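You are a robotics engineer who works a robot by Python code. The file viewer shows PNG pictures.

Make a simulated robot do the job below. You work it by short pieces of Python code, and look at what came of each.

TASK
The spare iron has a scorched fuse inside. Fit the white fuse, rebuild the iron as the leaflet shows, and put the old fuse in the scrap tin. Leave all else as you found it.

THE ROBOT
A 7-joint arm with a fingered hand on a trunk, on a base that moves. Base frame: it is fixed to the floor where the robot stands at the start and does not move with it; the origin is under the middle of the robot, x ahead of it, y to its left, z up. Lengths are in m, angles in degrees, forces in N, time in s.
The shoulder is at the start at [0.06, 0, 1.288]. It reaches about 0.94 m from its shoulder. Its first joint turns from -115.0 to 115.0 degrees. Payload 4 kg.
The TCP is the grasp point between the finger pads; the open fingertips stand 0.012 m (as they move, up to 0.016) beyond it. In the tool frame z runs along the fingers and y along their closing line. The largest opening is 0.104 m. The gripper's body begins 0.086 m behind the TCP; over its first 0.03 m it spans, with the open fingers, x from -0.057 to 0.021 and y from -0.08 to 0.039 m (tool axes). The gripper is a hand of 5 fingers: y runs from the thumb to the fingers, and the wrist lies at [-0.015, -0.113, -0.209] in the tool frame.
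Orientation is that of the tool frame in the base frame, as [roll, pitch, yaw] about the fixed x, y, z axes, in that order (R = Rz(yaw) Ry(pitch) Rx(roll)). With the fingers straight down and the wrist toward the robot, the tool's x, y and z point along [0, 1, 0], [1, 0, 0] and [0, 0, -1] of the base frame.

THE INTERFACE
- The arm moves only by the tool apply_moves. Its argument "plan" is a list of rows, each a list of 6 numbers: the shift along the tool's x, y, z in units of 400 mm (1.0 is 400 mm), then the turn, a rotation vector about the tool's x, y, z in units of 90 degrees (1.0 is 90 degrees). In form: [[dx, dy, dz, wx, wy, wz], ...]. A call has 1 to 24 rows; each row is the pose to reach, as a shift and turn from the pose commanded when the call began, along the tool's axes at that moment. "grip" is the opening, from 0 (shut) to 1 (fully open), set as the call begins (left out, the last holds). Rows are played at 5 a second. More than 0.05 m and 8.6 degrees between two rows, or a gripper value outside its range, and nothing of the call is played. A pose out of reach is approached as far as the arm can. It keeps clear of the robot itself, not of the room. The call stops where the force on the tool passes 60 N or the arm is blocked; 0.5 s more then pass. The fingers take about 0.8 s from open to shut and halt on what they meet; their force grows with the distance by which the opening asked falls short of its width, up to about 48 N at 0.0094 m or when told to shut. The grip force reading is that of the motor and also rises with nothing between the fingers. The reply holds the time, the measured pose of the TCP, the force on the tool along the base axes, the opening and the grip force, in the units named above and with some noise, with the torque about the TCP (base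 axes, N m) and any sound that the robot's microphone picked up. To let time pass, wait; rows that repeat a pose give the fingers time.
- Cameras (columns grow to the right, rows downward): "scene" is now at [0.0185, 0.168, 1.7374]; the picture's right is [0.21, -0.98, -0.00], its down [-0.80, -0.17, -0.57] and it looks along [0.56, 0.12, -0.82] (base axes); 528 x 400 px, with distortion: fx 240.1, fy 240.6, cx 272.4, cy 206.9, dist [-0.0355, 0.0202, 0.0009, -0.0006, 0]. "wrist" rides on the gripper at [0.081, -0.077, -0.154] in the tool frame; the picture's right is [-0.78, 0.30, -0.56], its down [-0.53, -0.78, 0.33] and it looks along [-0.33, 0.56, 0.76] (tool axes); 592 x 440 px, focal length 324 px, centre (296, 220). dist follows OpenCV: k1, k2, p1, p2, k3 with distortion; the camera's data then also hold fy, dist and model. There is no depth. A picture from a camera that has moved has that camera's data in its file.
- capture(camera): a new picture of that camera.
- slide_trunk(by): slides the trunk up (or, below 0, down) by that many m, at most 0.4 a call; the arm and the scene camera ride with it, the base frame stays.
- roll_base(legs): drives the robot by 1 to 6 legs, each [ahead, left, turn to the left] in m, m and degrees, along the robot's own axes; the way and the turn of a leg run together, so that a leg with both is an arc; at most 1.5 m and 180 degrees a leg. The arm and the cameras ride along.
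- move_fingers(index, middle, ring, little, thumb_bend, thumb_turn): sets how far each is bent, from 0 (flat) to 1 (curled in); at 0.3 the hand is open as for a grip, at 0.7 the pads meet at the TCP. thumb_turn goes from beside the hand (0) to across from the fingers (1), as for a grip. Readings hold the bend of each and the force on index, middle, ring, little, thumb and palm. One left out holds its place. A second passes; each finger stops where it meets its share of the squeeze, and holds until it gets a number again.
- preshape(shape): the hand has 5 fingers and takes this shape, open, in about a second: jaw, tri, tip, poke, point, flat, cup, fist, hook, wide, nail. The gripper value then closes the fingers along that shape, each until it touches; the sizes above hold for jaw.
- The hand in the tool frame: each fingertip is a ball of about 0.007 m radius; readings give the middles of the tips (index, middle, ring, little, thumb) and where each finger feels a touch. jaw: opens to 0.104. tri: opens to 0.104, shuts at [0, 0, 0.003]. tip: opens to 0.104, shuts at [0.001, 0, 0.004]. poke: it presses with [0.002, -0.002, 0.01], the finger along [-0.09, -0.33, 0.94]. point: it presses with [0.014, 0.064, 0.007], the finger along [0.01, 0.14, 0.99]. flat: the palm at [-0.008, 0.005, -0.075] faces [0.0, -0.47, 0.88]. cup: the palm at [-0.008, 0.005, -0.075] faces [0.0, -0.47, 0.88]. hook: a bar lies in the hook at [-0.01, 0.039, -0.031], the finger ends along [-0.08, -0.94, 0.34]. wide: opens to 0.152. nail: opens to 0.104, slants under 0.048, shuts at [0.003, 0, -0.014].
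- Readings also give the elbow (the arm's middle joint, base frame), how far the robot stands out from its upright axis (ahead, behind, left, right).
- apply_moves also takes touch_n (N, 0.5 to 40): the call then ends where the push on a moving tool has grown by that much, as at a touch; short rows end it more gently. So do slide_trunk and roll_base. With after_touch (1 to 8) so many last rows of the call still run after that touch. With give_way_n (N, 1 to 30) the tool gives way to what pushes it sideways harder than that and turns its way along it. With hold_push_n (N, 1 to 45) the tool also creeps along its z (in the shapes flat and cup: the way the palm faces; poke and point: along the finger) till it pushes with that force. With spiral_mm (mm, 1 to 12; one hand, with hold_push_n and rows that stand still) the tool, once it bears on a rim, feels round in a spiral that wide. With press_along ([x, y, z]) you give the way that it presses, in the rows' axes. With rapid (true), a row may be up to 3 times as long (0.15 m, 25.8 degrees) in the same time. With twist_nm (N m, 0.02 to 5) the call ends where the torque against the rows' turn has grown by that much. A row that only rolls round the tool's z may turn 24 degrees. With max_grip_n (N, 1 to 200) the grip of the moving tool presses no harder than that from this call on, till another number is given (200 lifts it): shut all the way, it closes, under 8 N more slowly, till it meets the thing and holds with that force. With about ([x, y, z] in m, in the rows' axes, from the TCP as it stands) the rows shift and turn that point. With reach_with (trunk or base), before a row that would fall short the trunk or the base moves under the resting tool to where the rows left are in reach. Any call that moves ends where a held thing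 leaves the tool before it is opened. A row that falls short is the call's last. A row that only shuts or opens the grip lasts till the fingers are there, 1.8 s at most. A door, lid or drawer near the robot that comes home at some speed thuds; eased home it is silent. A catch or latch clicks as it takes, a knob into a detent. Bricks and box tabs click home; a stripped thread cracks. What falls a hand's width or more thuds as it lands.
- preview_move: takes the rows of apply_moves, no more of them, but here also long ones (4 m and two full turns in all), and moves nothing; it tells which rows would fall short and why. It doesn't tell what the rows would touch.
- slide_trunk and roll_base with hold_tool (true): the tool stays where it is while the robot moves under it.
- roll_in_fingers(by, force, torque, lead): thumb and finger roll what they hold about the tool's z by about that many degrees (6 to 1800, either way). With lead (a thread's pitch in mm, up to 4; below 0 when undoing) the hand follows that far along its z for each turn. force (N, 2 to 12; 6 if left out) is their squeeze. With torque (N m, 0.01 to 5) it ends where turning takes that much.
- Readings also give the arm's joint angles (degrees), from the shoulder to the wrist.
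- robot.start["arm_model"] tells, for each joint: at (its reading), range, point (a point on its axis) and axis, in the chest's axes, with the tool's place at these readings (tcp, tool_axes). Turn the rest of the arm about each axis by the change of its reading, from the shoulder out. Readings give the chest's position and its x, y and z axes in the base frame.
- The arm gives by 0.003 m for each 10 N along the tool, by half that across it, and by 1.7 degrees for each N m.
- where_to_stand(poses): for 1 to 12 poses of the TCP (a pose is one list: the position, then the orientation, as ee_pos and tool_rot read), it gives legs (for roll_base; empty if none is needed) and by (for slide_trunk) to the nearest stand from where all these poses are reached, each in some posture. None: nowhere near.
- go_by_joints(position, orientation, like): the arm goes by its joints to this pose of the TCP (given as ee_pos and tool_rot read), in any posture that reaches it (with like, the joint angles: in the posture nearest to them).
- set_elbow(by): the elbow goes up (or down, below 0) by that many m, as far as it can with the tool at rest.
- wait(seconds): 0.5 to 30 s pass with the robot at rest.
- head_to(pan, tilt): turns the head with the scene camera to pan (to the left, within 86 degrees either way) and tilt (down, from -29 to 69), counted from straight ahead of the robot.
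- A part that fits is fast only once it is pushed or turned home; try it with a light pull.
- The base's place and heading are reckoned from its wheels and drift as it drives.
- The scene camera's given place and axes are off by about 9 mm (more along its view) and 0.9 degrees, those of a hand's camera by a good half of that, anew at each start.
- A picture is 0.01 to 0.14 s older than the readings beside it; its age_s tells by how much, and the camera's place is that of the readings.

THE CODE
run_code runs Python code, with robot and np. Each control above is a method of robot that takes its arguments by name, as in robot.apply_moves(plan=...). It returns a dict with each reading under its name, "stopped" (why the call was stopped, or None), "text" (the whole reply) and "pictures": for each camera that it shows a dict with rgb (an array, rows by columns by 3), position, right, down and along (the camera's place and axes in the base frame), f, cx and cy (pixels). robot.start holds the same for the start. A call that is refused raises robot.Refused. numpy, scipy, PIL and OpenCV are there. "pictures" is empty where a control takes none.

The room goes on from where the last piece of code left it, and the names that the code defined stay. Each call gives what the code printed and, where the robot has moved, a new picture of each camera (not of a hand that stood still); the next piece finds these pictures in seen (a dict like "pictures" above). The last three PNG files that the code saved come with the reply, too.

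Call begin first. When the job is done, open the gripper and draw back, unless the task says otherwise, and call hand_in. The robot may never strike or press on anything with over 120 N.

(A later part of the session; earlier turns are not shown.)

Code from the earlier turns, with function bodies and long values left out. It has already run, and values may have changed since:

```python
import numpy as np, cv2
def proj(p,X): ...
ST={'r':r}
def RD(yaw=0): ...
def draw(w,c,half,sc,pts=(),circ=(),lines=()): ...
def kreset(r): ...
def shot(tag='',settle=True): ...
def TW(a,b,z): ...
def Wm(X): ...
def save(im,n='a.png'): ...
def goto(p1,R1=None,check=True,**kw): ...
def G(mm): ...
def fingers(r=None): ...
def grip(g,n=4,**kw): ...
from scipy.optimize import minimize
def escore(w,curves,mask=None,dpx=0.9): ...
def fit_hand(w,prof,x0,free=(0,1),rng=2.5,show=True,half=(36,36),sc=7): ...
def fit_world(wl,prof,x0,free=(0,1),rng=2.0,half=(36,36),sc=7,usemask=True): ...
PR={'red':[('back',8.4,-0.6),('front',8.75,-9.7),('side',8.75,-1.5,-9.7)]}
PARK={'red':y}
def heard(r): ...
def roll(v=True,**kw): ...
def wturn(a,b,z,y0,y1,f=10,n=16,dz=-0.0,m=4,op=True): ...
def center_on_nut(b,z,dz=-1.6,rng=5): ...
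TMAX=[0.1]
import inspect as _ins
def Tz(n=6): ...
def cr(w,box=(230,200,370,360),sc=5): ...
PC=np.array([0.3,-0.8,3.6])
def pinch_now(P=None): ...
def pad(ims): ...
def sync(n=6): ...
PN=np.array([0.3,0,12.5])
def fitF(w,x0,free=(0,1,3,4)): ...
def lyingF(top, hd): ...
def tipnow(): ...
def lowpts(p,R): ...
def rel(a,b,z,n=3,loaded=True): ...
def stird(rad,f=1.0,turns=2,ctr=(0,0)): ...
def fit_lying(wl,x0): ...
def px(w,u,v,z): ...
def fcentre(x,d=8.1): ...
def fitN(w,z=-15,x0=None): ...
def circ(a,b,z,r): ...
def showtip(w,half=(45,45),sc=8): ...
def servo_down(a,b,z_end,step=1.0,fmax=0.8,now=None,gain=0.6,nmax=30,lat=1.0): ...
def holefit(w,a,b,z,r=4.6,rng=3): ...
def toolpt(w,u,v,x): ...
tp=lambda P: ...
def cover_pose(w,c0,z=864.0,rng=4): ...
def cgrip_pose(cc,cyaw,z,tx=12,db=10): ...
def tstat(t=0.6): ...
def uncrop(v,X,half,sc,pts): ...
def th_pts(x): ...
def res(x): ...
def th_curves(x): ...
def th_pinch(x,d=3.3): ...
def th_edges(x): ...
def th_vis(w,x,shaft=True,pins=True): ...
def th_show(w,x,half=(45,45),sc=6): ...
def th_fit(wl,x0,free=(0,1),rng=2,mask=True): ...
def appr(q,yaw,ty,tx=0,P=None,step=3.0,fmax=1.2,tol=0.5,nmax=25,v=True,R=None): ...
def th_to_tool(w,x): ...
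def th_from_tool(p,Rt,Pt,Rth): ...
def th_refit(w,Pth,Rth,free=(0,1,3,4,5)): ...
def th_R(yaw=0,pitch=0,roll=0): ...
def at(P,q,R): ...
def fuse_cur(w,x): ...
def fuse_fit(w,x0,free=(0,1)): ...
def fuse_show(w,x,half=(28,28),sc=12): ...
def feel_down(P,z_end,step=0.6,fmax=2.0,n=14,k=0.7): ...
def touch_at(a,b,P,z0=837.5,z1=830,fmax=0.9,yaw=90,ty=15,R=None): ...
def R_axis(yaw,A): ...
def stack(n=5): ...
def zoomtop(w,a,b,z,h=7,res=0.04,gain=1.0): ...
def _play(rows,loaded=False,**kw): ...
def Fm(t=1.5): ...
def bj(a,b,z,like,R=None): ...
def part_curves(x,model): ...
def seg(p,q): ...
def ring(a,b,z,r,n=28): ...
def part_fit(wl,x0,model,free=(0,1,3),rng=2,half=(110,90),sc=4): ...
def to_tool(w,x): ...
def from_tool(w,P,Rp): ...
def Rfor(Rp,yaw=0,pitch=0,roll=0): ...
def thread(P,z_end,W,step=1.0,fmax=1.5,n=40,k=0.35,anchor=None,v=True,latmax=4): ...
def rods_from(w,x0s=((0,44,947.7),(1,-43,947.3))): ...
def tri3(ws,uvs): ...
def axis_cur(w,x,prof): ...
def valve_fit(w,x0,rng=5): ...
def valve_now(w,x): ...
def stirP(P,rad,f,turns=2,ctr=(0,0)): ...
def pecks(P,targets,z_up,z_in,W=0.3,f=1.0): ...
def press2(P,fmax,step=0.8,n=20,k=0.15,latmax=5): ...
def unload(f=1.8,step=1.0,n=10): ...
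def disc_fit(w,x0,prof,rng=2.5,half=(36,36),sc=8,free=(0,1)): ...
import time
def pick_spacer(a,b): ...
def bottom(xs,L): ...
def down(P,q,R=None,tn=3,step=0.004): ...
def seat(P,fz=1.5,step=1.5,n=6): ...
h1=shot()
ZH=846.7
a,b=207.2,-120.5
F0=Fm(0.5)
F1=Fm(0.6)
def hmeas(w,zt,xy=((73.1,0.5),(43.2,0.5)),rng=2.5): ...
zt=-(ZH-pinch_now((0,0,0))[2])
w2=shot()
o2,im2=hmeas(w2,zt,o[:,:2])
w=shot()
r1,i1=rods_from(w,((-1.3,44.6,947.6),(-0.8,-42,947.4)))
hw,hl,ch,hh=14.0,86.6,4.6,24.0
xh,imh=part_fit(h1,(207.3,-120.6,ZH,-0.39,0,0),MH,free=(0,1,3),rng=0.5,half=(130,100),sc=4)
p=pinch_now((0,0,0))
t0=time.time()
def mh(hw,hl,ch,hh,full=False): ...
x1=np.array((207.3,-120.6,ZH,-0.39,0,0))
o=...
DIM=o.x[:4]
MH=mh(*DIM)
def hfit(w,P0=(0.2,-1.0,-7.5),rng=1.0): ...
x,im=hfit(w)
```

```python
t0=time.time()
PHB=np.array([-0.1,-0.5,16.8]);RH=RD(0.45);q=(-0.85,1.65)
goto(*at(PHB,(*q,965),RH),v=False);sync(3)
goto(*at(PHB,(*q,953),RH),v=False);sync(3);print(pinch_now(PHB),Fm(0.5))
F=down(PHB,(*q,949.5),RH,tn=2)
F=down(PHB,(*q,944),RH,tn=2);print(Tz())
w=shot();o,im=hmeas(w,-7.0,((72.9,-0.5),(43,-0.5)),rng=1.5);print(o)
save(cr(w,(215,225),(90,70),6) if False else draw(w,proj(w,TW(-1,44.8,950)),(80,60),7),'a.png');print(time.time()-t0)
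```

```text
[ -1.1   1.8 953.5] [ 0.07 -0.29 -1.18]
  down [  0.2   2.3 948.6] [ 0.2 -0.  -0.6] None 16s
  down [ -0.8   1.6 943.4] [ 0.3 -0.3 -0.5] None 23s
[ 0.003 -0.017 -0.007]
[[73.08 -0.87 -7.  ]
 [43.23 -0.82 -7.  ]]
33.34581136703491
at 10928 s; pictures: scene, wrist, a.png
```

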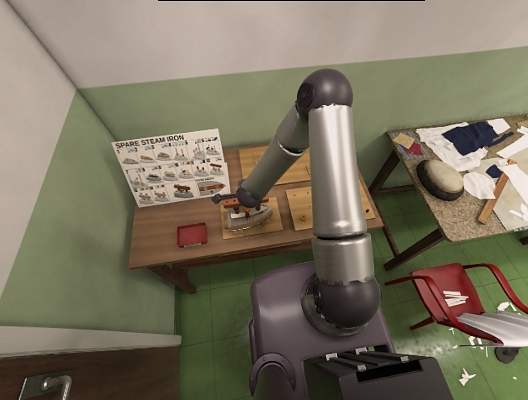

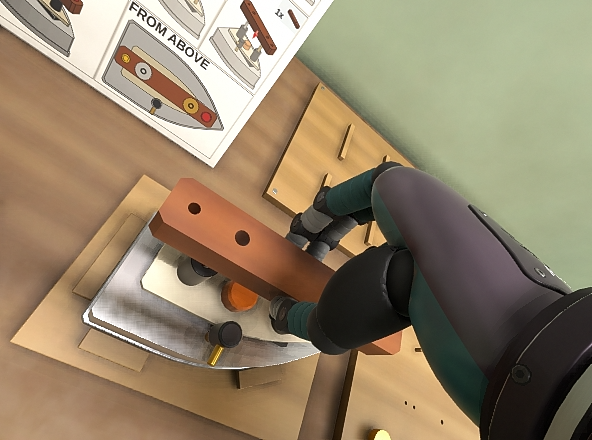

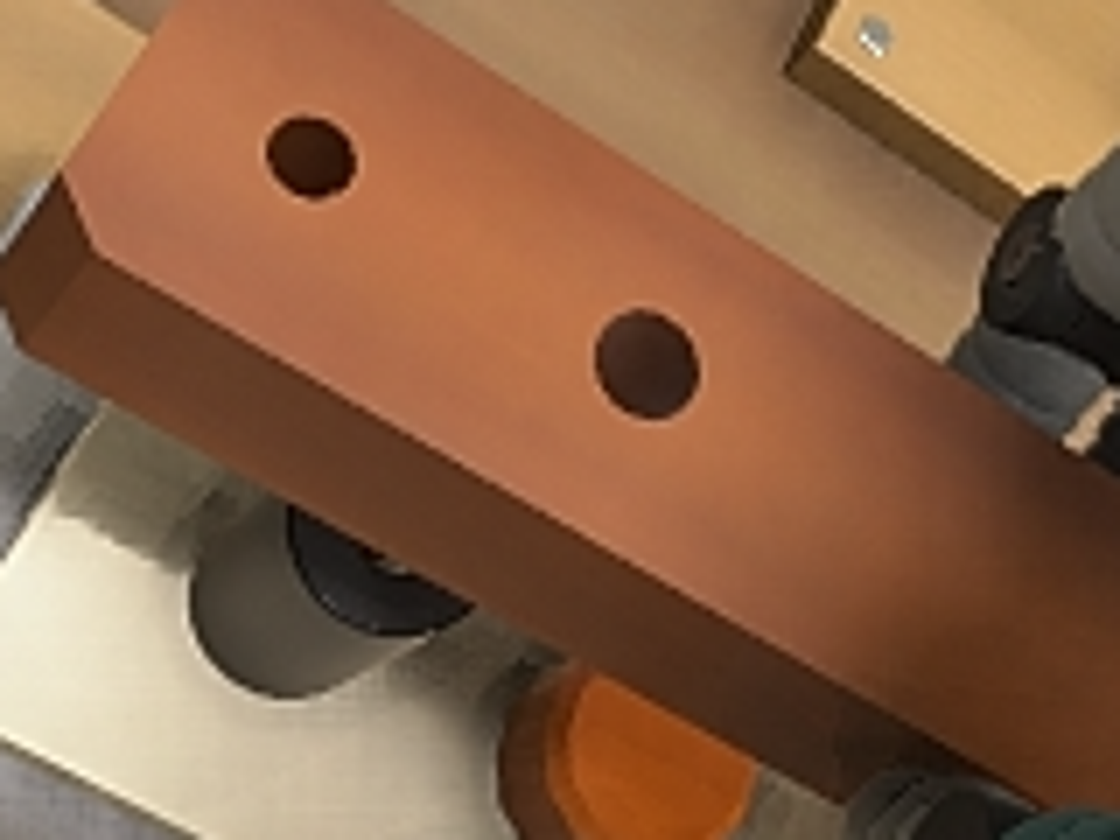

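```python
t0=time.time()
ok=True
for z in (936,925,915):
    F=down(PHB,(*q,z),RH,tn=3)
    if np.linalg.norm(F)>2.5: ok=False;break
if ok: seat(PHB,fz=2.0)
print(Tz());w=shot();o,im=hmeas(w,-7.0,((72.9,-0.5),(43,-0.5)),rng=1.5);print(o);print(time.time()-t0)
```

```text
down [ -0.7   2.5 937.1] [-0.2 -0.3 -0.6] None 7s
  down [ -1.6   1.5 924.3] [ 0.6  0.4 -0.3] None 14s
  down [ -0.3   1.4 915.9] [-0.4  0.6 -0.3] None 22s
  seat [ -0.3   1.4 914.4] [-0.8  0.2 -0.2]
  seat [ -0.3   1.4 912.9] [-0.8  0.3 -0.6]
  seat [ -0.3   1.4 911.4] [-0.3 -0.1  0.8]
  seat [ -0.3   1.4 909.9] [-0.8 -0.8  4.7]
[-0.002 -0.027  0.005]
[[73.14 -1.   -7.  ]
 [43.17 -0.62 -7.  ]]
50.920265913009644
at 10944 s; pictures: scene, wrist
```

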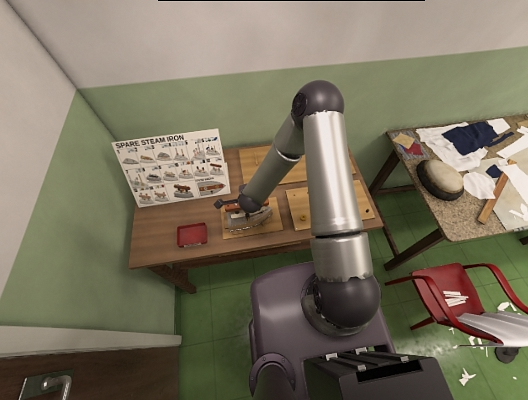

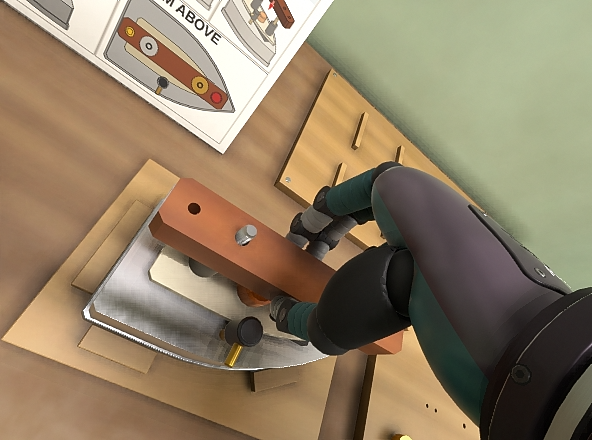

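```python
t0=time.time()
rel(0,0,1);grip(G(46),n=5);sync(2)
p=pinch_now((0,0,0));goto(TW(p[0],p[1],990),RD(0),v=False,touch_n=3);print(Fm(0.5),ST['r']['stopped'])
r=robot.preshape(shape='tip');kreset(r);grip(G(40),n=4)
goto(TW(10,-95,990),RD(0),v=False);sync(3);wH=shot()
rr,ii=rods_from(wH,((-1.3,44.6,947.6),(-0.8,-42,947.4)));print(rr)
for (a,b),r_ in (((-1.4,74.7),3.2),((-0.3,-71.4),4.1)):
    x,im=fit_world(wH,[('full',r_,0)],(a,b,935.3),rng=2,half=(16,16),sc=8,usemask=False);ii.append(im);print(x)
goto(TW(-30,-200,990),RD(0),v=False)
goto(TW(-30,-325,885),RD(0),v=False);sync(3);w=shot()
for x0 in ((-51,-294.5,826.3),(-48.6,-234.6,826.3)):
    x,im=fit_world(w,PR['nut'],x0,rng=2,half=(32,32),sc=4);print(x);ii.append(im)
save(np.hstack(ii),'a.png');save(wH['rgb'],'b.png')
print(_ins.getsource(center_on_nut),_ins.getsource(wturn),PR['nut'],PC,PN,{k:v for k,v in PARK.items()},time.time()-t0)
```

```text
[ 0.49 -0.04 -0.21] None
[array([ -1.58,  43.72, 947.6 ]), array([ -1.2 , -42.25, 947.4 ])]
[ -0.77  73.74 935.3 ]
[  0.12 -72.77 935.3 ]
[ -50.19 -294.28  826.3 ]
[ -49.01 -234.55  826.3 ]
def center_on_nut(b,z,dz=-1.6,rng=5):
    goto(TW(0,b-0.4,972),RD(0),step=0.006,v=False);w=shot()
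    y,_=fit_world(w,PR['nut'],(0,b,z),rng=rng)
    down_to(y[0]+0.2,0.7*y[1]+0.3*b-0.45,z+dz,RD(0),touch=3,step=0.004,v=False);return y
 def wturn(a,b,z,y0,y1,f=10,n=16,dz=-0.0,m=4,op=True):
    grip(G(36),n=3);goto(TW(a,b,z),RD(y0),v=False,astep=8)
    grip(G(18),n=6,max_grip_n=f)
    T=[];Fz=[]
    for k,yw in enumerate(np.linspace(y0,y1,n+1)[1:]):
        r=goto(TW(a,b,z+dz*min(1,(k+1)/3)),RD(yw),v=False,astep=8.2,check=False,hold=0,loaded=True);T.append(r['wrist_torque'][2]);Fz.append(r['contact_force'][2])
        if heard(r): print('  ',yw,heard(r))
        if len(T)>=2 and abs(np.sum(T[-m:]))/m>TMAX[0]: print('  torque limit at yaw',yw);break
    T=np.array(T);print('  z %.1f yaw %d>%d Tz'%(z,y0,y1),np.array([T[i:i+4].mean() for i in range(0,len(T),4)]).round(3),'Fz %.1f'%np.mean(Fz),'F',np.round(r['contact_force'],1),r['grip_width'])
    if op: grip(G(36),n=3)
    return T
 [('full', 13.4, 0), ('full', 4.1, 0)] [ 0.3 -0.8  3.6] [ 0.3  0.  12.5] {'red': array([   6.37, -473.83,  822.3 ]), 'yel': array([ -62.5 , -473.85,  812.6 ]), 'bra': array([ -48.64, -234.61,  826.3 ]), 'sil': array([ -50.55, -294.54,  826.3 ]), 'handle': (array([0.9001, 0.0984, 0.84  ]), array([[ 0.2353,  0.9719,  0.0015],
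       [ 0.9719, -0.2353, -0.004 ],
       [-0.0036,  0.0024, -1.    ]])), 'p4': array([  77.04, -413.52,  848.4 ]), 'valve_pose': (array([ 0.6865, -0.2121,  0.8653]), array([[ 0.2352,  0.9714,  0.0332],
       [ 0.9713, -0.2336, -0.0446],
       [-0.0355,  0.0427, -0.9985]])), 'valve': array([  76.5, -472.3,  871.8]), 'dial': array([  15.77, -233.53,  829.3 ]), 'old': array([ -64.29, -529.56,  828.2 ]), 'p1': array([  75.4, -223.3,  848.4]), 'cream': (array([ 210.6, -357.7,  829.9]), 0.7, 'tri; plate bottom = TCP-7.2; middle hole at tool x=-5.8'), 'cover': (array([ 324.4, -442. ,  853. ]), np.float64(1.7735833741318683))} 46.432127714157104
at 10964 s; pictures: scene, wrist, a.png, b.png
```

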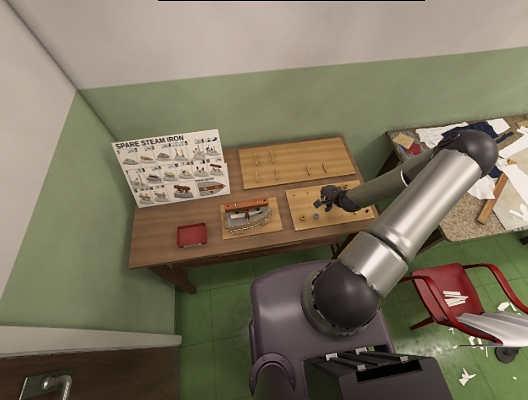

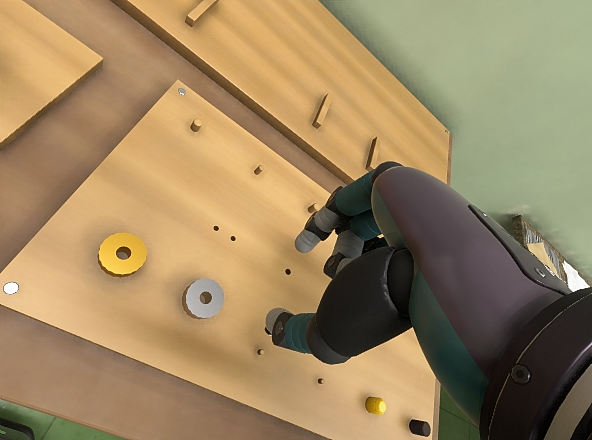

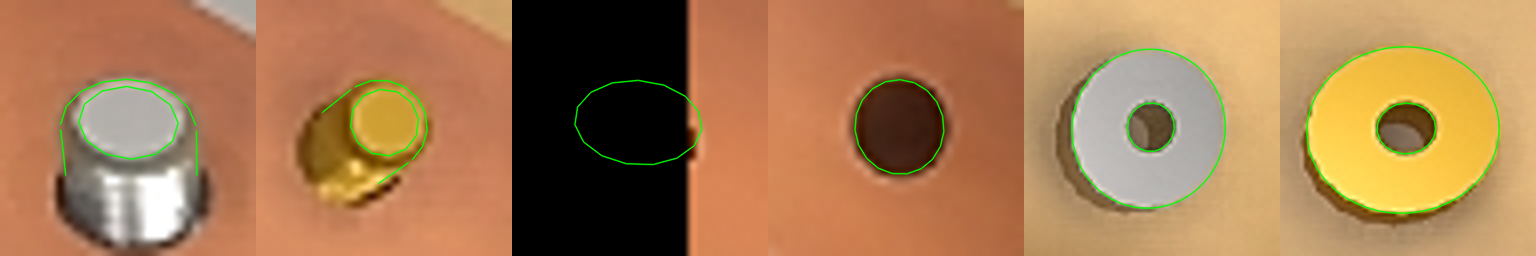

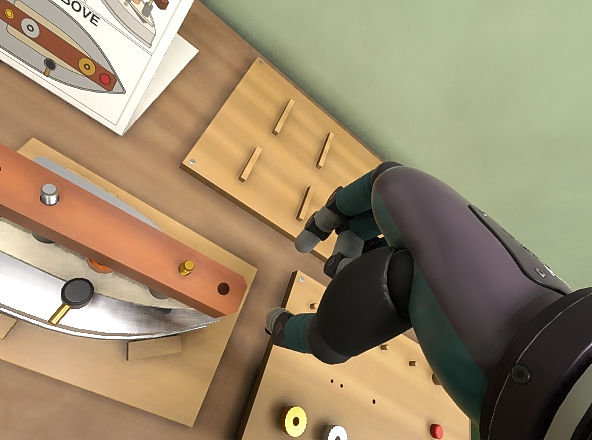

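```python
t0=time.time()
PRN=[('full',13.4,0),('full',4.1,0),('front',13.4,-13.7)]
def pick_nut(a,b,dest):
    goto(*at(PC,(a,b,850),RD(0)),v=False);sync(2)
    goto(*at(PC,(a,b,834),RD(0)),v=False);sync(3)
    down(PC,(a,b,822.9),tn=2.5)
    e=np.array([a,b,822.9])-pinch_now(PC)
    if np.linalg.norm(e)>0.7: rel(*e);sync(2);print(pinch_now(PC))
    F0=Fm(0.5);grip(G(19),n=8,max_grip_n=8);F1=Fm(0.5);print('F',F0.round(1),F1.round(1));fingers()
    for dz in (3,4,8): rel(0,0,dz)
    print(Fm(0.5));sync(2);w=shot();x,im=fit_hand(w,PR['nut'],(0.3,0,0,0,0),free=(0,1),half=(40,40),sc=6);print(x)
    goto(TW(a,b,990),RD(0),v=False)
    goto(TW(*dest),RD(0),v=False);sync(3);w=shot()
    x2,im2=fit_hand(w,PRN,x,free=(0,1,2,3,4),half=(40,40),sc=6);print(x2);fingers()
    return x2,w,np.hstack([im,im2])
xn,w,im=pick_nut(-50.4,-294.4,(3,20,975))
r1,i1=rods_from(w,((-1.3,44.2,947.6),));print(r1);save(im,'a.png');save(i1[0],'b.png');print(time.time()-t0)
```

```text
down [ -51.  -294.3  822.8] [-0.1 -0.   0.2] None 12s
F [ 0.  -0.  -0.4] [0.1 0.2 0.3]
  tips [[0.7, 16.6, 3.9], [-7.8, -2.7, -57.9], [0.5, -19.3, 2.8]] w 0.0197 g 3.9 [5.6, 0.0, 0.0, 0.1, 5.5, 0.0] ['touch: [[0.0008, 0.0109, 0.0032], -, -, -, [-0.0003, -0.0144, 0.0027]]']
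[-0.18 -0.1  -0.35]
[ 0.16 -1.97  0.    0.    0.  ]
[-0.75 -0.85  1.52  1.74  1.02]
  tips [[0.8, 16.3, 4.1], [-8.9, -2.8, -52.1], [-0.2, -20.2, 3.6]] w 0.0193 g 4.2 [3.9, 0.1, 0.1, 0.0, 4.0, 0.0] ['touch: [[-0.0005, 0.0105, 0.0043], -, -, -, [0.0004, -0.0145, 0.0028]]']
[array([ -3.08,  46.06, 947.6 ])]
53.01885962486267
at 10988 s; pictures: scene, wrist, a.png, b.png
```

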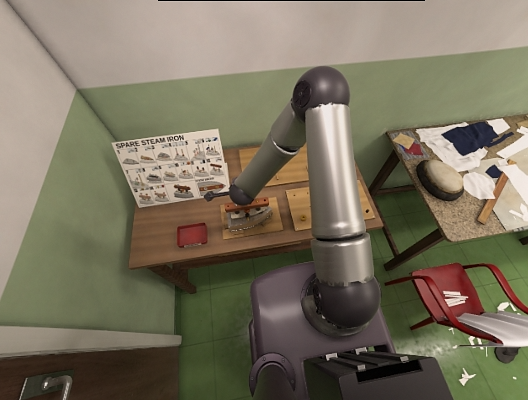

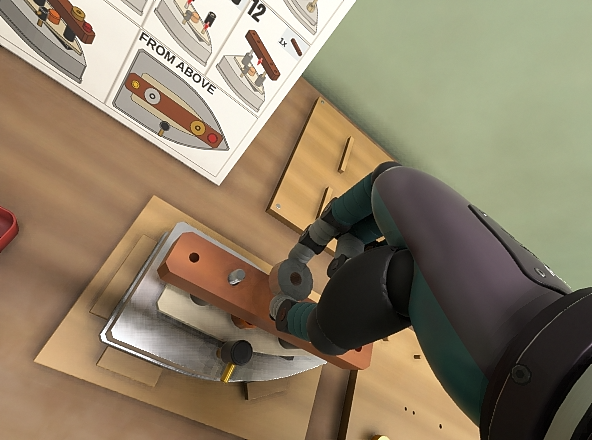

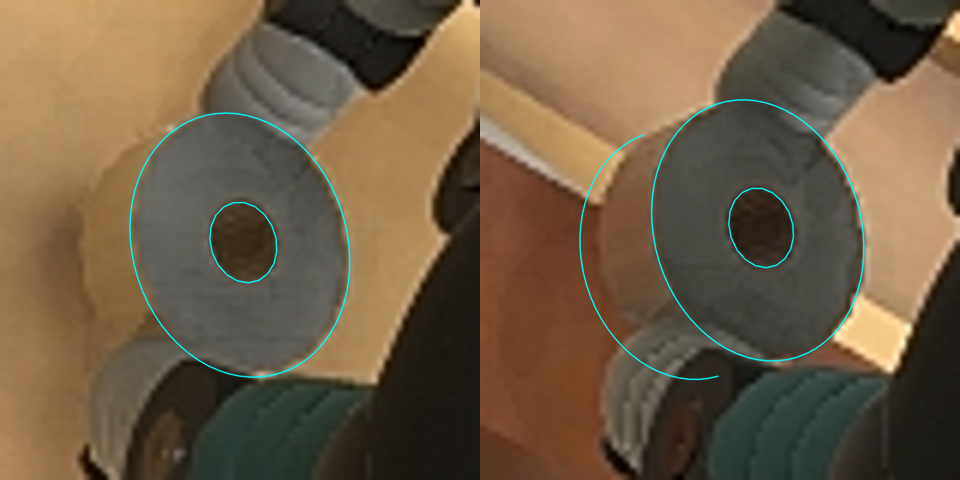

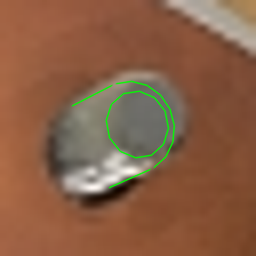

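```python
t0=time.time()
PNT=np.array([0.2,-1.9,0.0]);q=(-1.4,44.4)
goto(*at(PNT,(*q,967),RD(0)),v=False);sync(3);print(pinch_now(PNT))
F=down(PNT,(*q,963),tn=2)
e=np.array(q)-pinch_now(PNT)[:2]
if np.linalg.norm(e)>0.6: rel(e[0],e[1],0);sync(2);print(pinch_now(PNT))
why=thread(PNT,952,0.2,step=2.0,fmax=1.5,n=8,anchor=q)
w=shot();x,im=fit_hand(w,PR['nut'],(0.2,-1.9,0,0,0),free=(0,1),half=(50,50),sc=7);print(x);save(im,'a.png');fingers();print(time.time()-t0)
```

```text
[ -1.7  43.1 966.5]
  down [  0.1  44.5 963.4] [ 0.1 -0.5 -0.1] None 10s
[ -2.8  44.9 963.8]
  force 
   [ -2.8  44.9 963.8][-0.  -0.2 -0.2]
   [ -1.   44.8 961.7][ 0.2 -0.1  0.1]
   [ -1.5  44.4 959.7][-0.2  0.3 -0.1]
   [ -2.   44.9 956.5][ 0.3 -0.1 -0.5]
   [ -1.5  44.9 955.4][ 0.2  1.2 -0.2]
   [ -1.   44.1 953.7][ 0.6 -0.4  2.8]
[ 0.98 -2.27  0.    0.    0.  ]
  tips [[1.5, 15.3, 3.6], [-8.1, -4.3, -54.3], [0.4, -18.5, 3.2]] w 0.0195 g 5.0 [7.2, 0.1, 0.1, 0.1, 7.1, 0.0] ['touch: [[0.0011, 0.0114, 0.0035], -, -, -, [0.0005, -0.0145, 0.003]]']
97.40889596939087
at 11031 s; pictures: scene, wrist, a.png
```

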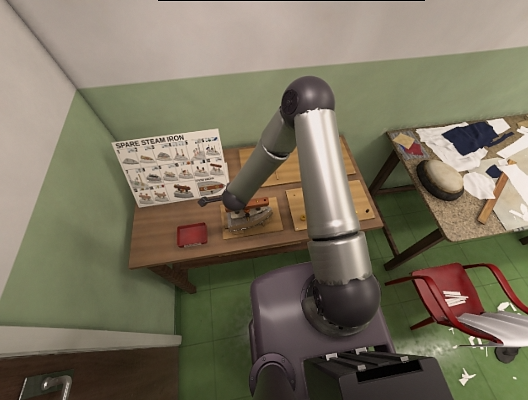

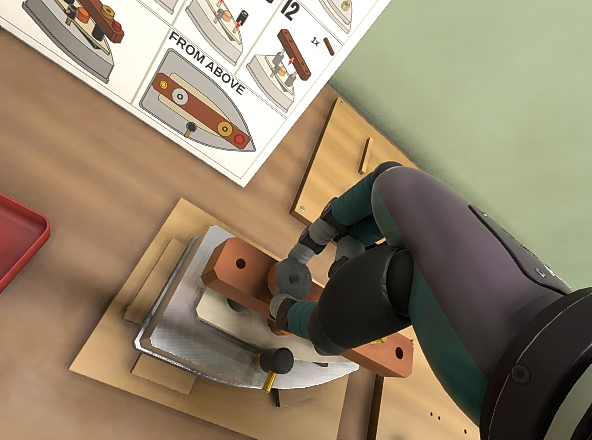

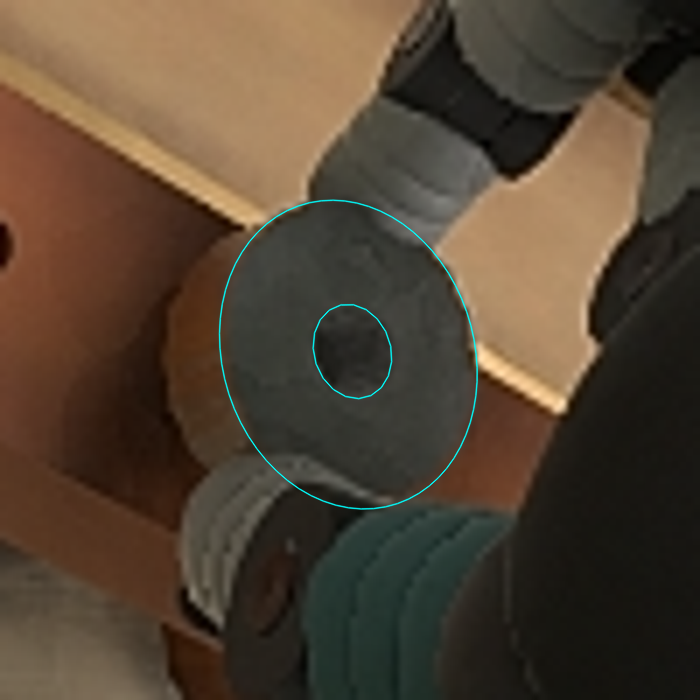

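```python
t0=time.time()
r=roll(by=720,force=6,lead=1.5,torque=0.12);print(r['text'][:600]);sync(2);print(pinch_now(PNT),Fm(0.5),time.time()-t0)
w=shot();x,im=fit_hand(w,PR['nut'],(0.3,-1.5,0,0,0),free=(0,1),half=(50,50),sc=7);print(x);save(im,'a.png')
```

```text
stop None | cmd [  1.   44.4 951.2] meas [  1.   44.4 951.2] [-0.    0.08 -0.01] | F [ 0.5 -0.2  0.3] T [-0.05, 0.03, 0.01] | w 0.0279 g 0.0 [0.1, 0.1, 0.1, 0.1, 0.1, 0.0] ['fingers rolled: 718.0', 'strokes: 17']
t: 11064.6
ee_pos: [0.7375, 0.3085, 0.9522]
tool_rot: [-180.0, -0.1, 76.3]
contact_force: [0.4, -0.3, 0.3]
wrist_torque: [-0.05, 0.03, 0.01]
grip_width: 0.0279
grasp_force: 0.0
shape: tip
bend: [0.6, 0.93, 0.96, 0.96, 0.61, 1.0]
finger forces: [0.1, 0.1, 0.1, 0.1, 0.1, 0.0]
fingertips: [[0.0065, 0.0199, 0.0046], [-0.0086, -0.0035, -0.048], [-0.0244, -0.0057, -0.0563], [-0.0344, -0.0069, -0.0613], [-0.0059, -0.0222, 0.0029]]
joint angles: [-4.0, 63.7, 31.0, 109.5, 49.6, -44.3, -44.2]
elbow: [0.57, 0.1553, 1.4656]
trunk travel left (down, up): [-0.891, 0.099]
robot x, y, heading: [0.2027, 0.2309
[ -0.9  44.6 951.1] [-0.18 -0.18 -0.01] 61.029747009277344
[ 0.32 -1.99  0.    0.    0.  ]
at 11067 s; pictures: scene, wrist, a.png
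```

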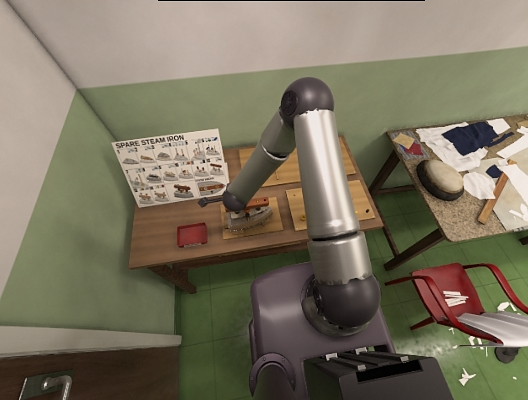

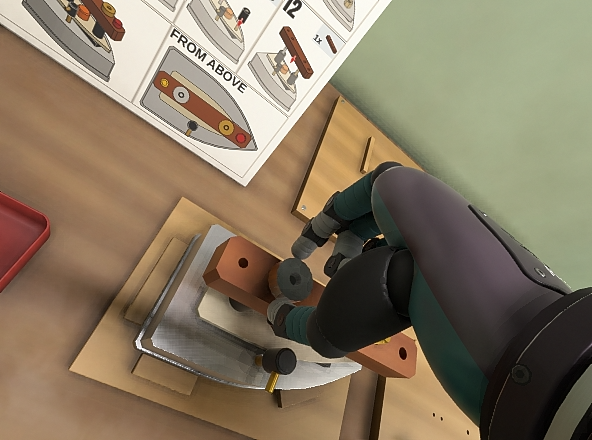

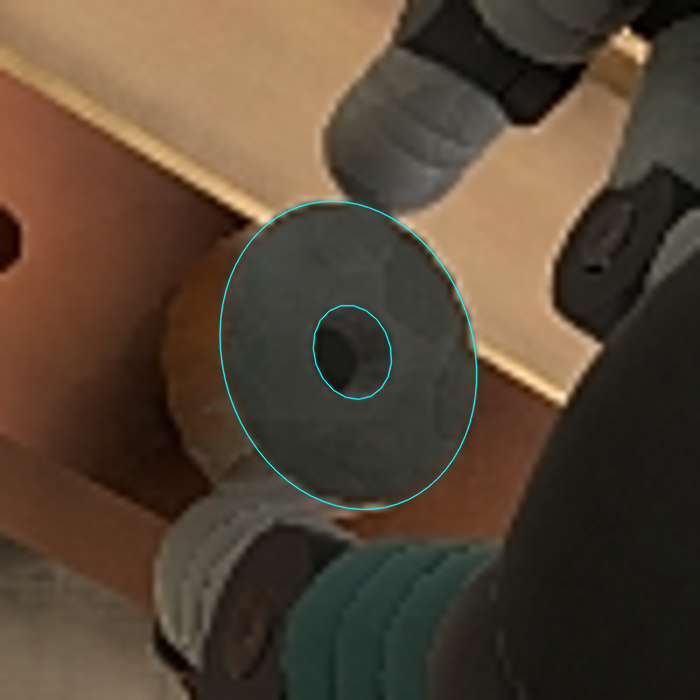

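```python
t0=time.time()
r=roll(by=760,force=7,lead=1.5,torque=0.11);print(r['text'][-300:]);sync(2);print(pinch_now(PNT),Fm(0.5),time.time()-t0)
w=shot();x,im=fit_world(w,PR['nut'],(-1.3,44.4,949),free=(0,1),rng=2,half=(50,50),sc=7);print(x);save(im,'a.png')
```

```text
stop the twist at the wrist rose to the torque asked for | cmd [  1.9  42.6 947.6] meas [  1.9  42.6 947.6] [-44.62  -0.26  -0.24] | F [ 0.2 -0.2  0. ] T [-0.01, 0.02, -0.01] | w 0.0312 g 0.0 [0.0, 0.0, 0.1, 0.1, 0.4, 0.1] ['fingers rolled: 693.0', 'strokes: 18', 'stopped: the twist at the wrist rose to the torque asked for']
, 0.276]
chest position: [0.2057, 0.2321, 1.311]
chest axes: [[0.9672, -0.2541, -0.0017], [0.2541, 0.9672, -0.0014], [0.002, 0.0009, 1.0]]
head pan, tilt: [-10.0, 60.1]
stops so far: 1, the hardest at 65 N
fingers rolled: 693.0
strokes: 18
stopped: the twist at the wrist rose to the torque asked for
[  0.7  44.1 947.6] [-0.65 -0.41  0.04] 84.33404517173767
[ -0.33  44.97 949.  ]
at 11122 s; pictures: scene, wrist, a.png
```

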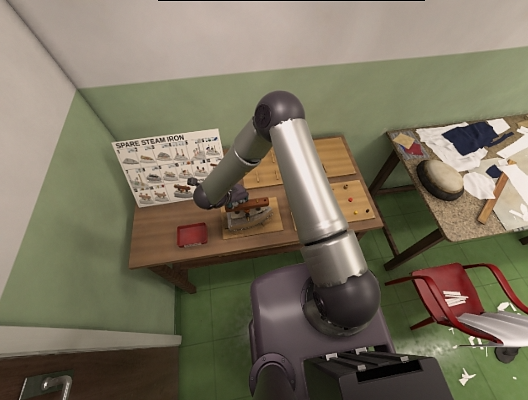

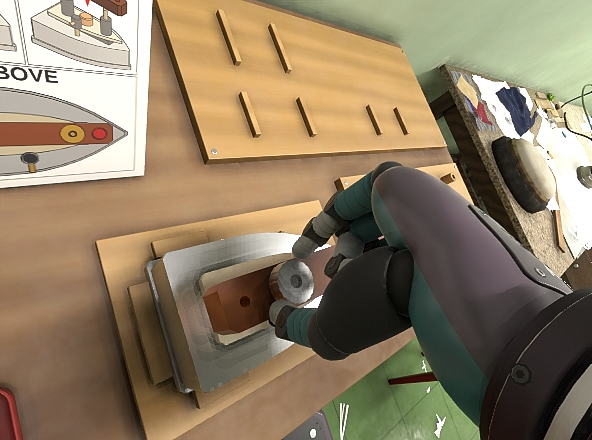

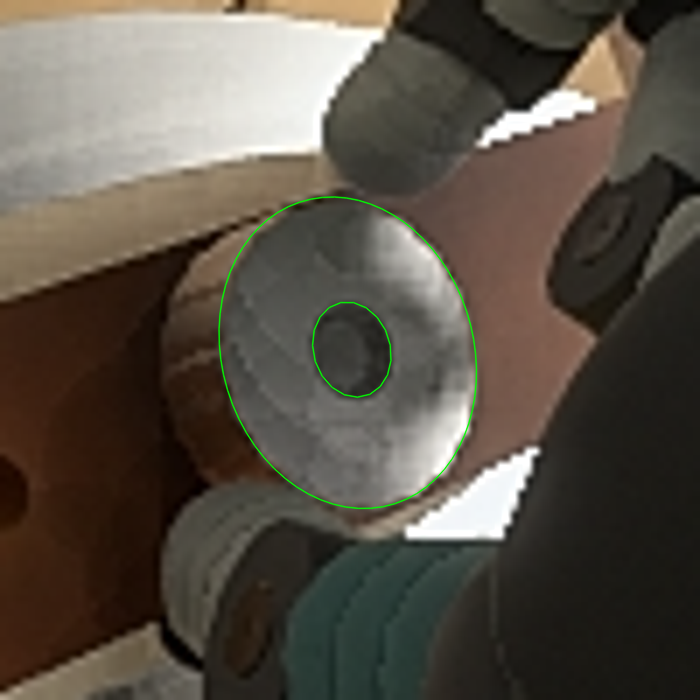

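```python
t0=time.time()
grip(G(36),n=3);rel(0,0,2)
goto(*at(PNT,(-0.9,44.5,949.3),RD(15)),v=False,astep=8);sync(2)
TMAX[0]=0.15
def snug(a,b,z,y0=15,y1=-45,f=12,n=15):
    grip(G(18),n=6,max_grip_n=f);T=[]
    for yw in np.linspace(y0,y1,n+1)[1:]:
        r=goto(*at(PNT,(a,b,z),RD(yw)),v=False,astep=8.2,check=False,hold=1,loaded=True);T.append(r['wrist_torque'][2])
        if heard(r): print(heard(r))
        if len(T)>=3 and abs(np.mean(T[-3:]))>TMAX[0]: break
    print('yaw',yw,np.round(T,2),Tz(),ST['r']['fingertips'][0],ST['r']['fingertips'][4]);grip(G(36),n=3)
snug(-0.9,44.5,949.3)
print(time.time()-t0)
```

```text
yaw -9.0 [0.04 0.11 0.08 0.16 0.2  0.19] [ 0.    -0.012  0.193] [0.0001, 0.0161, 0.0037] [-0.0005, -0.0192, 0.0037]
34.00670123100281
at 11139 s; pictures: scene, wrist
```

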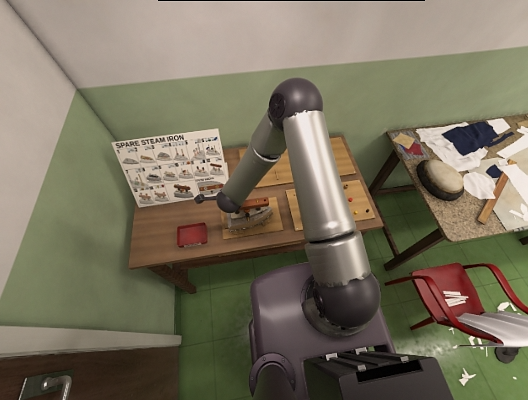

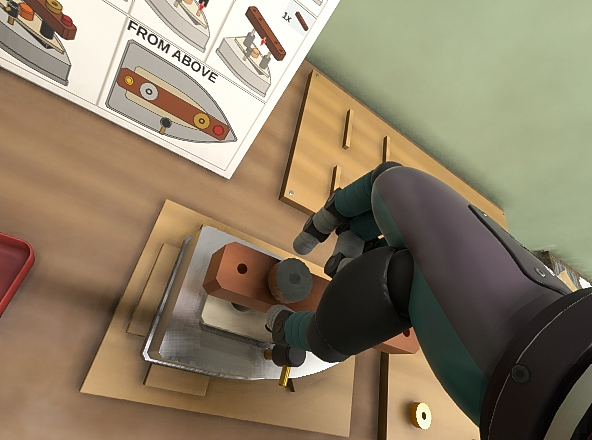

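```python
t0=time.time()
grip(G(40),n=2);p=pinch_now((0,0,0));goto(TW(p[0],p[1],985),None,v=False)
goto(TW(25,-75,985),RD(0),v=False);sync(3);wH=shot()
rr,ii=rods_from(wH,((-0.8,-42,947.4),));print(rr)
x,im=fit_world(wH,PR['nut'],(-0.9,44.5,949),rng=2,half=(32,32),sc=4,usemask=False);ii.append(im);print(x)
x,im=fit_world(wH,[('full',4.2,0)],(0,-72.3,935.3),rng=2,half=(16,16),sc=8,usemask=False);ii.append(im);print(x)
goto(TW(-49,-234.5,985),RD(0),v=False)
xn,w,im=pick_nut(-49.0,-234.6,(20,-62,980))
r1,i1=rods_from(w,((-0.8,-42,947.4),));print(r1);save(im,'a.png');save(np.hstack(ii+i1),'b.png');print(time.time()-t0)
```

```text
[array([ -0.62, -41.53, 947.4 ])]
[ -0.74  45.07 949.  ]
[ -0.35 -72.1  935.3 ]
  down [ -48.7 -235.   822.9] [-0.2  0.  -0.1] None 34s
F [ 0.1  0.2 -0.1] [ 0.3  0.5 -0.1]
  tips [[-0.3, 15.7, 3.7], [-8.1, -1.8, -58.8], [0.0, -20.1, 2.9]] w 0.0228 g 8.0 [6.4, 0.1, 0.1, 0.0, 6.4, 0.0] ['touch: [[0.0003, 0.0103, 0.0031], -, -, -, [0.0006, -0.0138, 0.0039]]']
[ 0.25 -0.09 -0.26]
[ 0.11 -1.56  0.    0.    0.  ]
[-3.03  2.06  6.22 -3.99  2.69]
  tips [[-0.3, 15.7, 3.7], [-8.1, -1.8, -58.8], [0.3, -18.8, 1.7]] w 0.0227 g 8.2 [6.3, 0.0, 0.0, 0.0, 6.2, 0.1] ['touch: [[-0.0004, 0.0109, 0.0032], -, -, -, [-0.001, -0.0136, 0.003]]']
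[array([ -3.92, -38.89, 947.4 ])]
74.3202314376831
at 11168 s; pictures: scene, wrist, a.png, b.png
```

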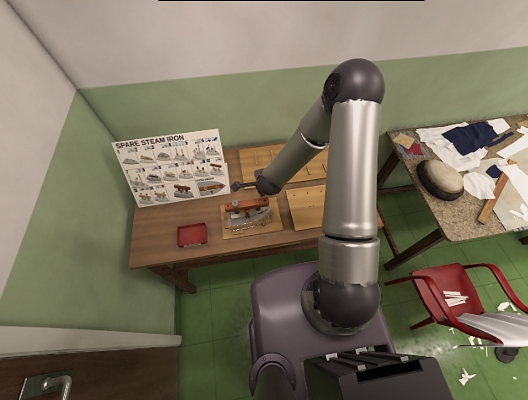

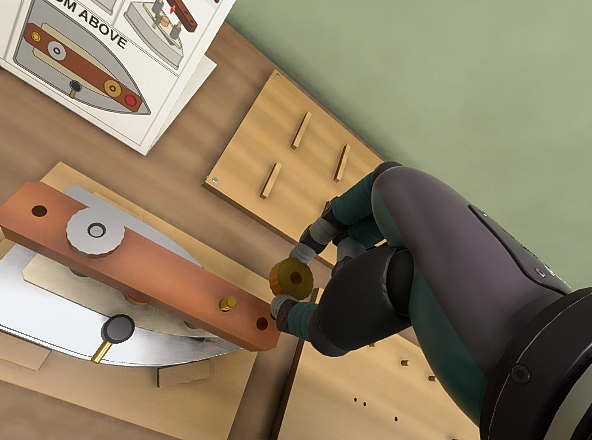

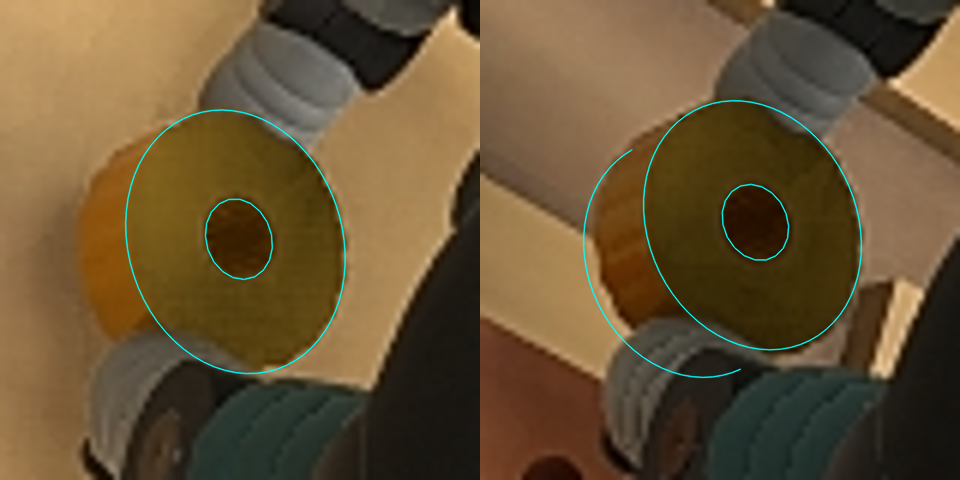

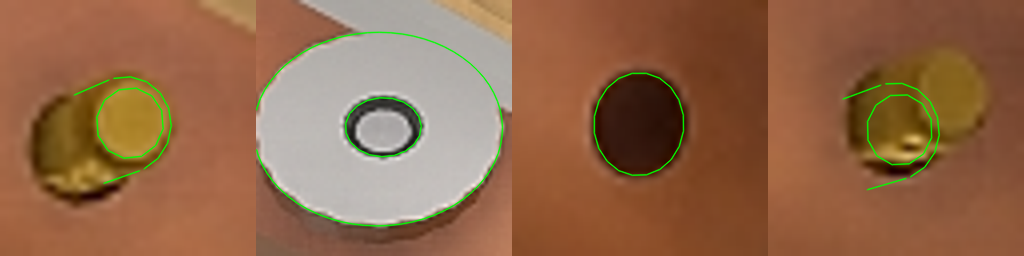

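```python
t0=time.time()
PNT=np.array([0.1,-1.6,0.0]);q=(-0.6,-41.7)
goto(*at(PNT,(*q,975),RD(0)),v=False);sync(2)
goto(*at(PNT,(*q,967),RD(0)),v=False);sync(3);print(pinch_now(PNT))
F=down(PNT,(*q,963),tn=2)
F=down(PNT,(*q,957.5),tn=2)
if np.linalg.norm(F)<1.5: why=thread(PNT,952,0.2,step=1.7,fmax=1.5,n=4,anchor=q)
w=shot();x,im=fit_hand(w,PR['nut'],(0.2,-1.9,0,0,0),free=(0,1),half=(50,50),sc=7);print(x);save(im,'a.png');fingers();print(time.time()-t0)
```

```text
[ -0.7 -41.2 967.3]
  down [ -0.5 -42.4 963. ] [-0.4  0.  -0.2] None 14s
  down [  0.6 -41.4 958.7] [-0.3 -0.4 -0.2] None 20s
  force 
   [  0.6 -41.5 958.7][-0.1 -0.5 -0.7]
   [ -0.4 -41.8 956.2][-0.1 -0.6  0.3]
   [ -0.8 -42.3 954.7][-0.2 -1.  -0. ]
   [ -0.6 -42.8 952.7][-0.  -1.1  1.8]
[ 0.15 -0.97  0.    0.    0.  ]
  tips [[1.0, 15.5, 4.1], [-8.6, -1.6, -58.7], [-0.4, -19.4, 3.3]] w 0.021 g 8.5 [7.3, 0.0, 0.1, 0.1, 7.3, 0.0] ['touch: [[0.0, 0.012, 0.0046], -, -, -, [-0.0003, -0.0129, 0.0026]]']
69.01587176322937
at 11198 s; pictures: scene, wrist, a.png
```

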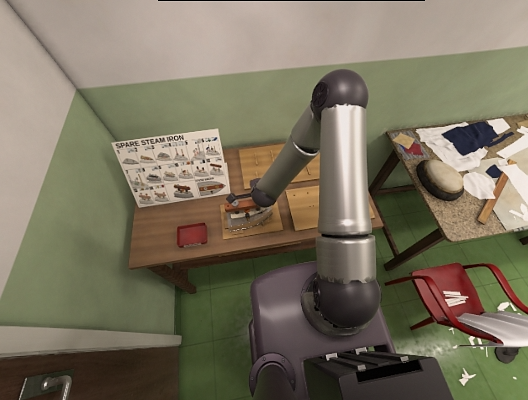

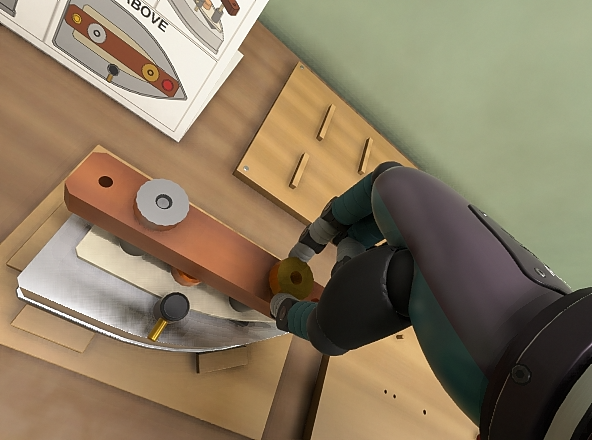

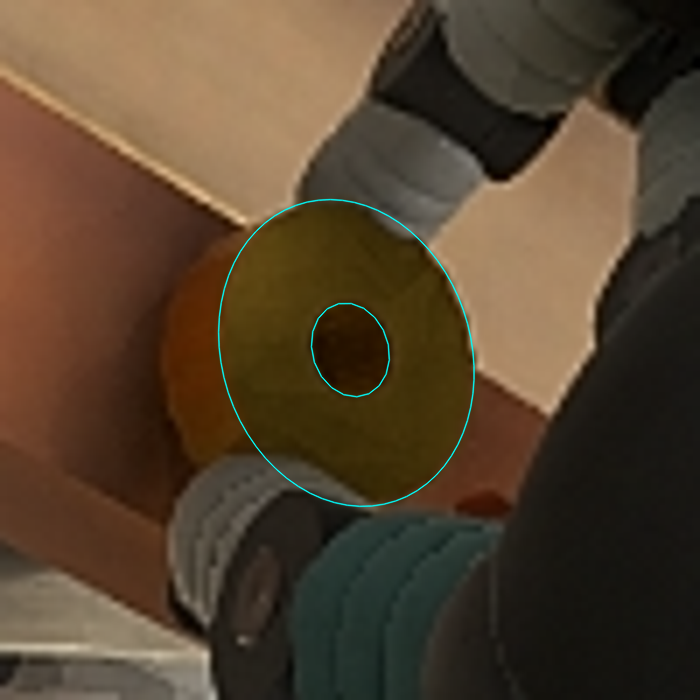

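```python
t0=time.time()
rel(0,0,1.0)
r=roll(by=720,force=6,lead=1.5,torque=0.11);sync(2);print(pinch_now(PNT),Fm(0.5),time.time()-t0)
w=shot();x,im=fit_hand(w,PR['nut'],(0.3,-1.5,0,0,0),free=(0,1),half=(50,50),sc=7);print(x);save(im,'a.png')
```

```text
stop None | cmd [  1.6 -42.1 950.3] meas [  1.6 -42.1 950.3] [ 0.25  0.18 -0.19] | F [0.4 0.4 0.7] T [0.02, -0.03, 0.01] | w 0.0257 g 0.0 [0.0, 0.1, 0.1, 0.0, 0.0, 0.1] ['fingers rolled: 723.0', 'strokes: 18']
[  0.  -42.1 950.4] [ 0.01 -0.37 -0.05] 50.70995759963989
[ 0.35 -1.96  0.    0.    0.  ]
at 11237 s; pictures: scene, wrist, a.png
```

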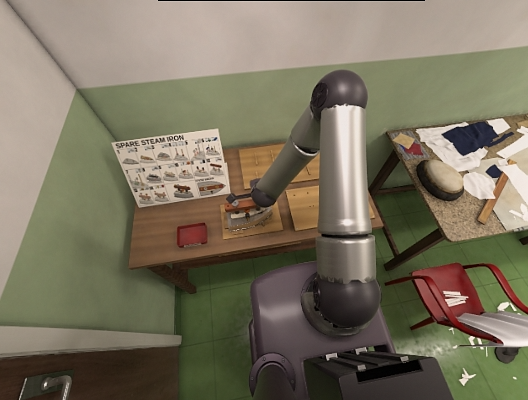

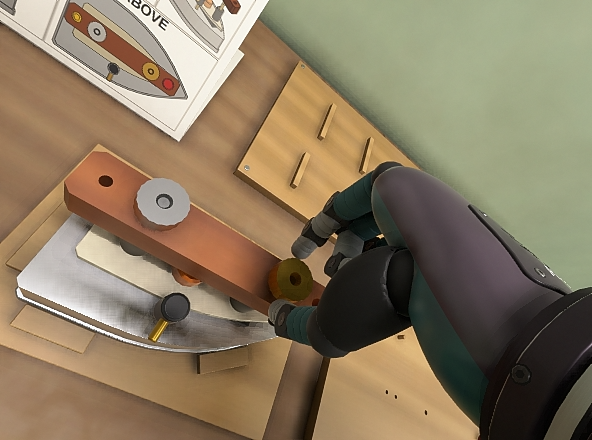

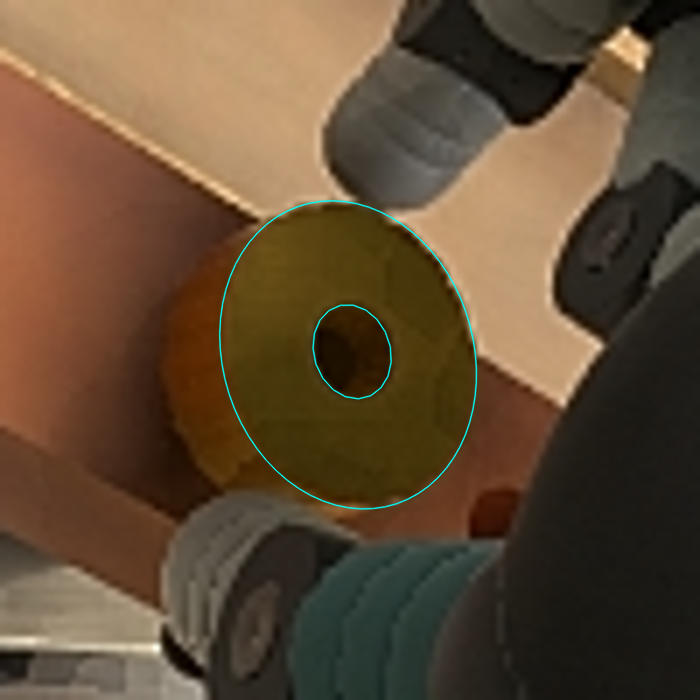

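```python
t0=time.time()
rel(0,0,0.8)
r=roll(by=760,force=7,lead=1.5,torque=0.11);sync(2);print(pinch_now(PNT),Fm(0.5),time.time()-t0)
w=shot();x,im=fit_world(w,PR['nut'],(-0.4,-41.8,949),free=(0,1),rng=2,half=(50,50),sc=7);print(x);save(im,'a.png')
if 'torque' in str(r['stopped'])+r['text'][-80:]:
    grip(G(36),n=3);rel(0,0,2)
    goto(*at(PNT,(-0.3,-41.9,949.3),RD(15)),v=False,astep=8);sync(2)
    snug(-0.3,-41.9,949.3)
print(time.time()-t0)
```

```text
stop None | cmd [  0.  -42.5 948.1] meas [  0.  -42.5 948.1] [ 0.23  0.24 -0.22] | F [-0.5 -0.1  0.2] T [-0.01, -0.01, -0.04] | w 0.0244 g 0.1 [0.0, 0.0, 0.0, 0.0, 0.1, 0.0] ['fingers rolled: 761.0', 'strokes: 21']
[ -1.4 -42.5 948.1] [-0.12  0.11  0.15] 70.24929881095886
[ -1.49 -42.15 949.  ]
73.4597544670105
at 11283 s; pictures: scene, wrist, a.png
```

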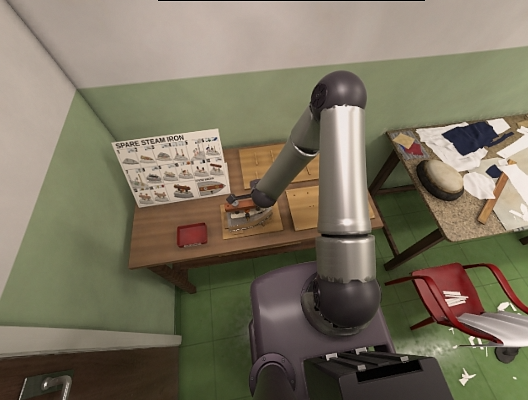

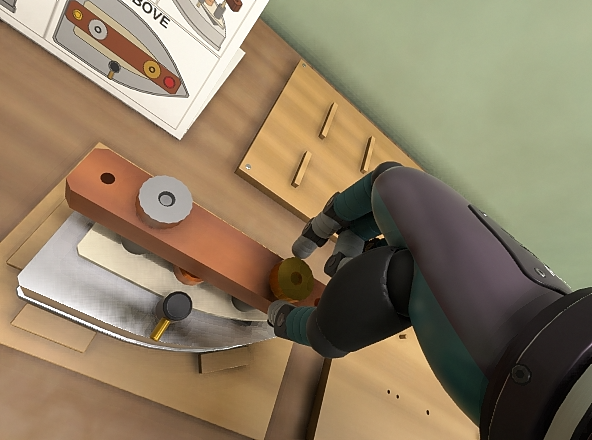

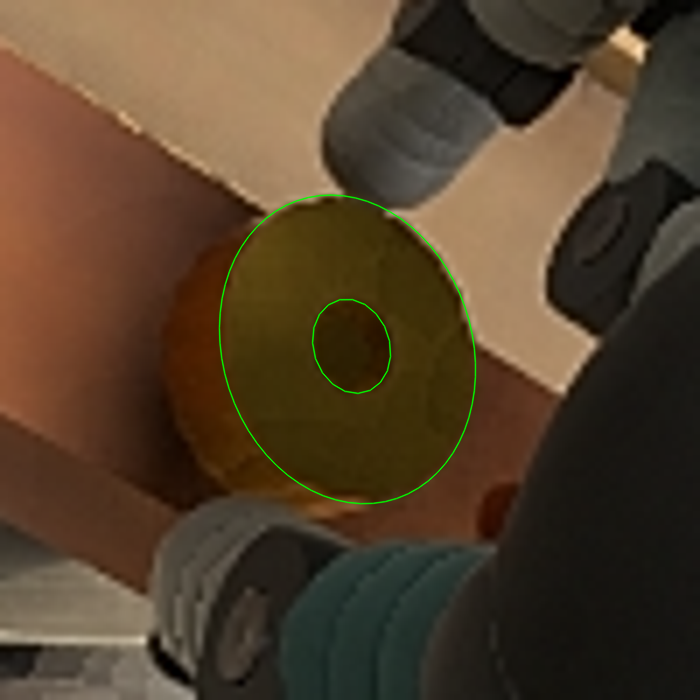

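```python
t0=time.time()
rel(0.5,0.4,1.0)
r=roll(by=300,force=7,torque=0.11);sync(2);print(pinch_now(PNT),Fm(0.5),time.time()-t0)
if r['stopped'] or 'stopped:' in r['text'][-120:]:
    grip(G(36),n=3);rel(0,0,2)
    goto(*at(PNT,(-0.7,-42.0,949.3),RD(15)),v=False,astep=8);sync(2)
    snug(-0.7,-42.0,949.3)
print(time.time()-t0)
```

```text
stop the twist at the wrist rose to the torque asked for | cmd [ -3.8 -22.1 952.1] meas [ -3.8 -22.1 952.1] [ 1.88  0.59 -0.2 ] | F [ 0.5  0.  -0.2] T [0.0, -0.04, -0.02] | w 0.0433 g 0.0 [0.0, 0.0, 0.0, 0.0, 0.0, 0.1] ['fingers rolled: 72.0', 'strokes: 2', 'stopped: the twist at the wrist rose to the torque asked for']
[ -5.2 -22.1 952.1] [ 0.31 -0.12  0.05] 53.309680700302124
yaw -9.0 [0.04 0.12 0.11 0.13 0.17 0.18] [ 0.02  -0.015  0.162] [0.0017, 0.0169, 0.003] [0.002, -0.0165, 0.0026]
88.68585205078125
at 11339 s; pictures: scene, wrist
```

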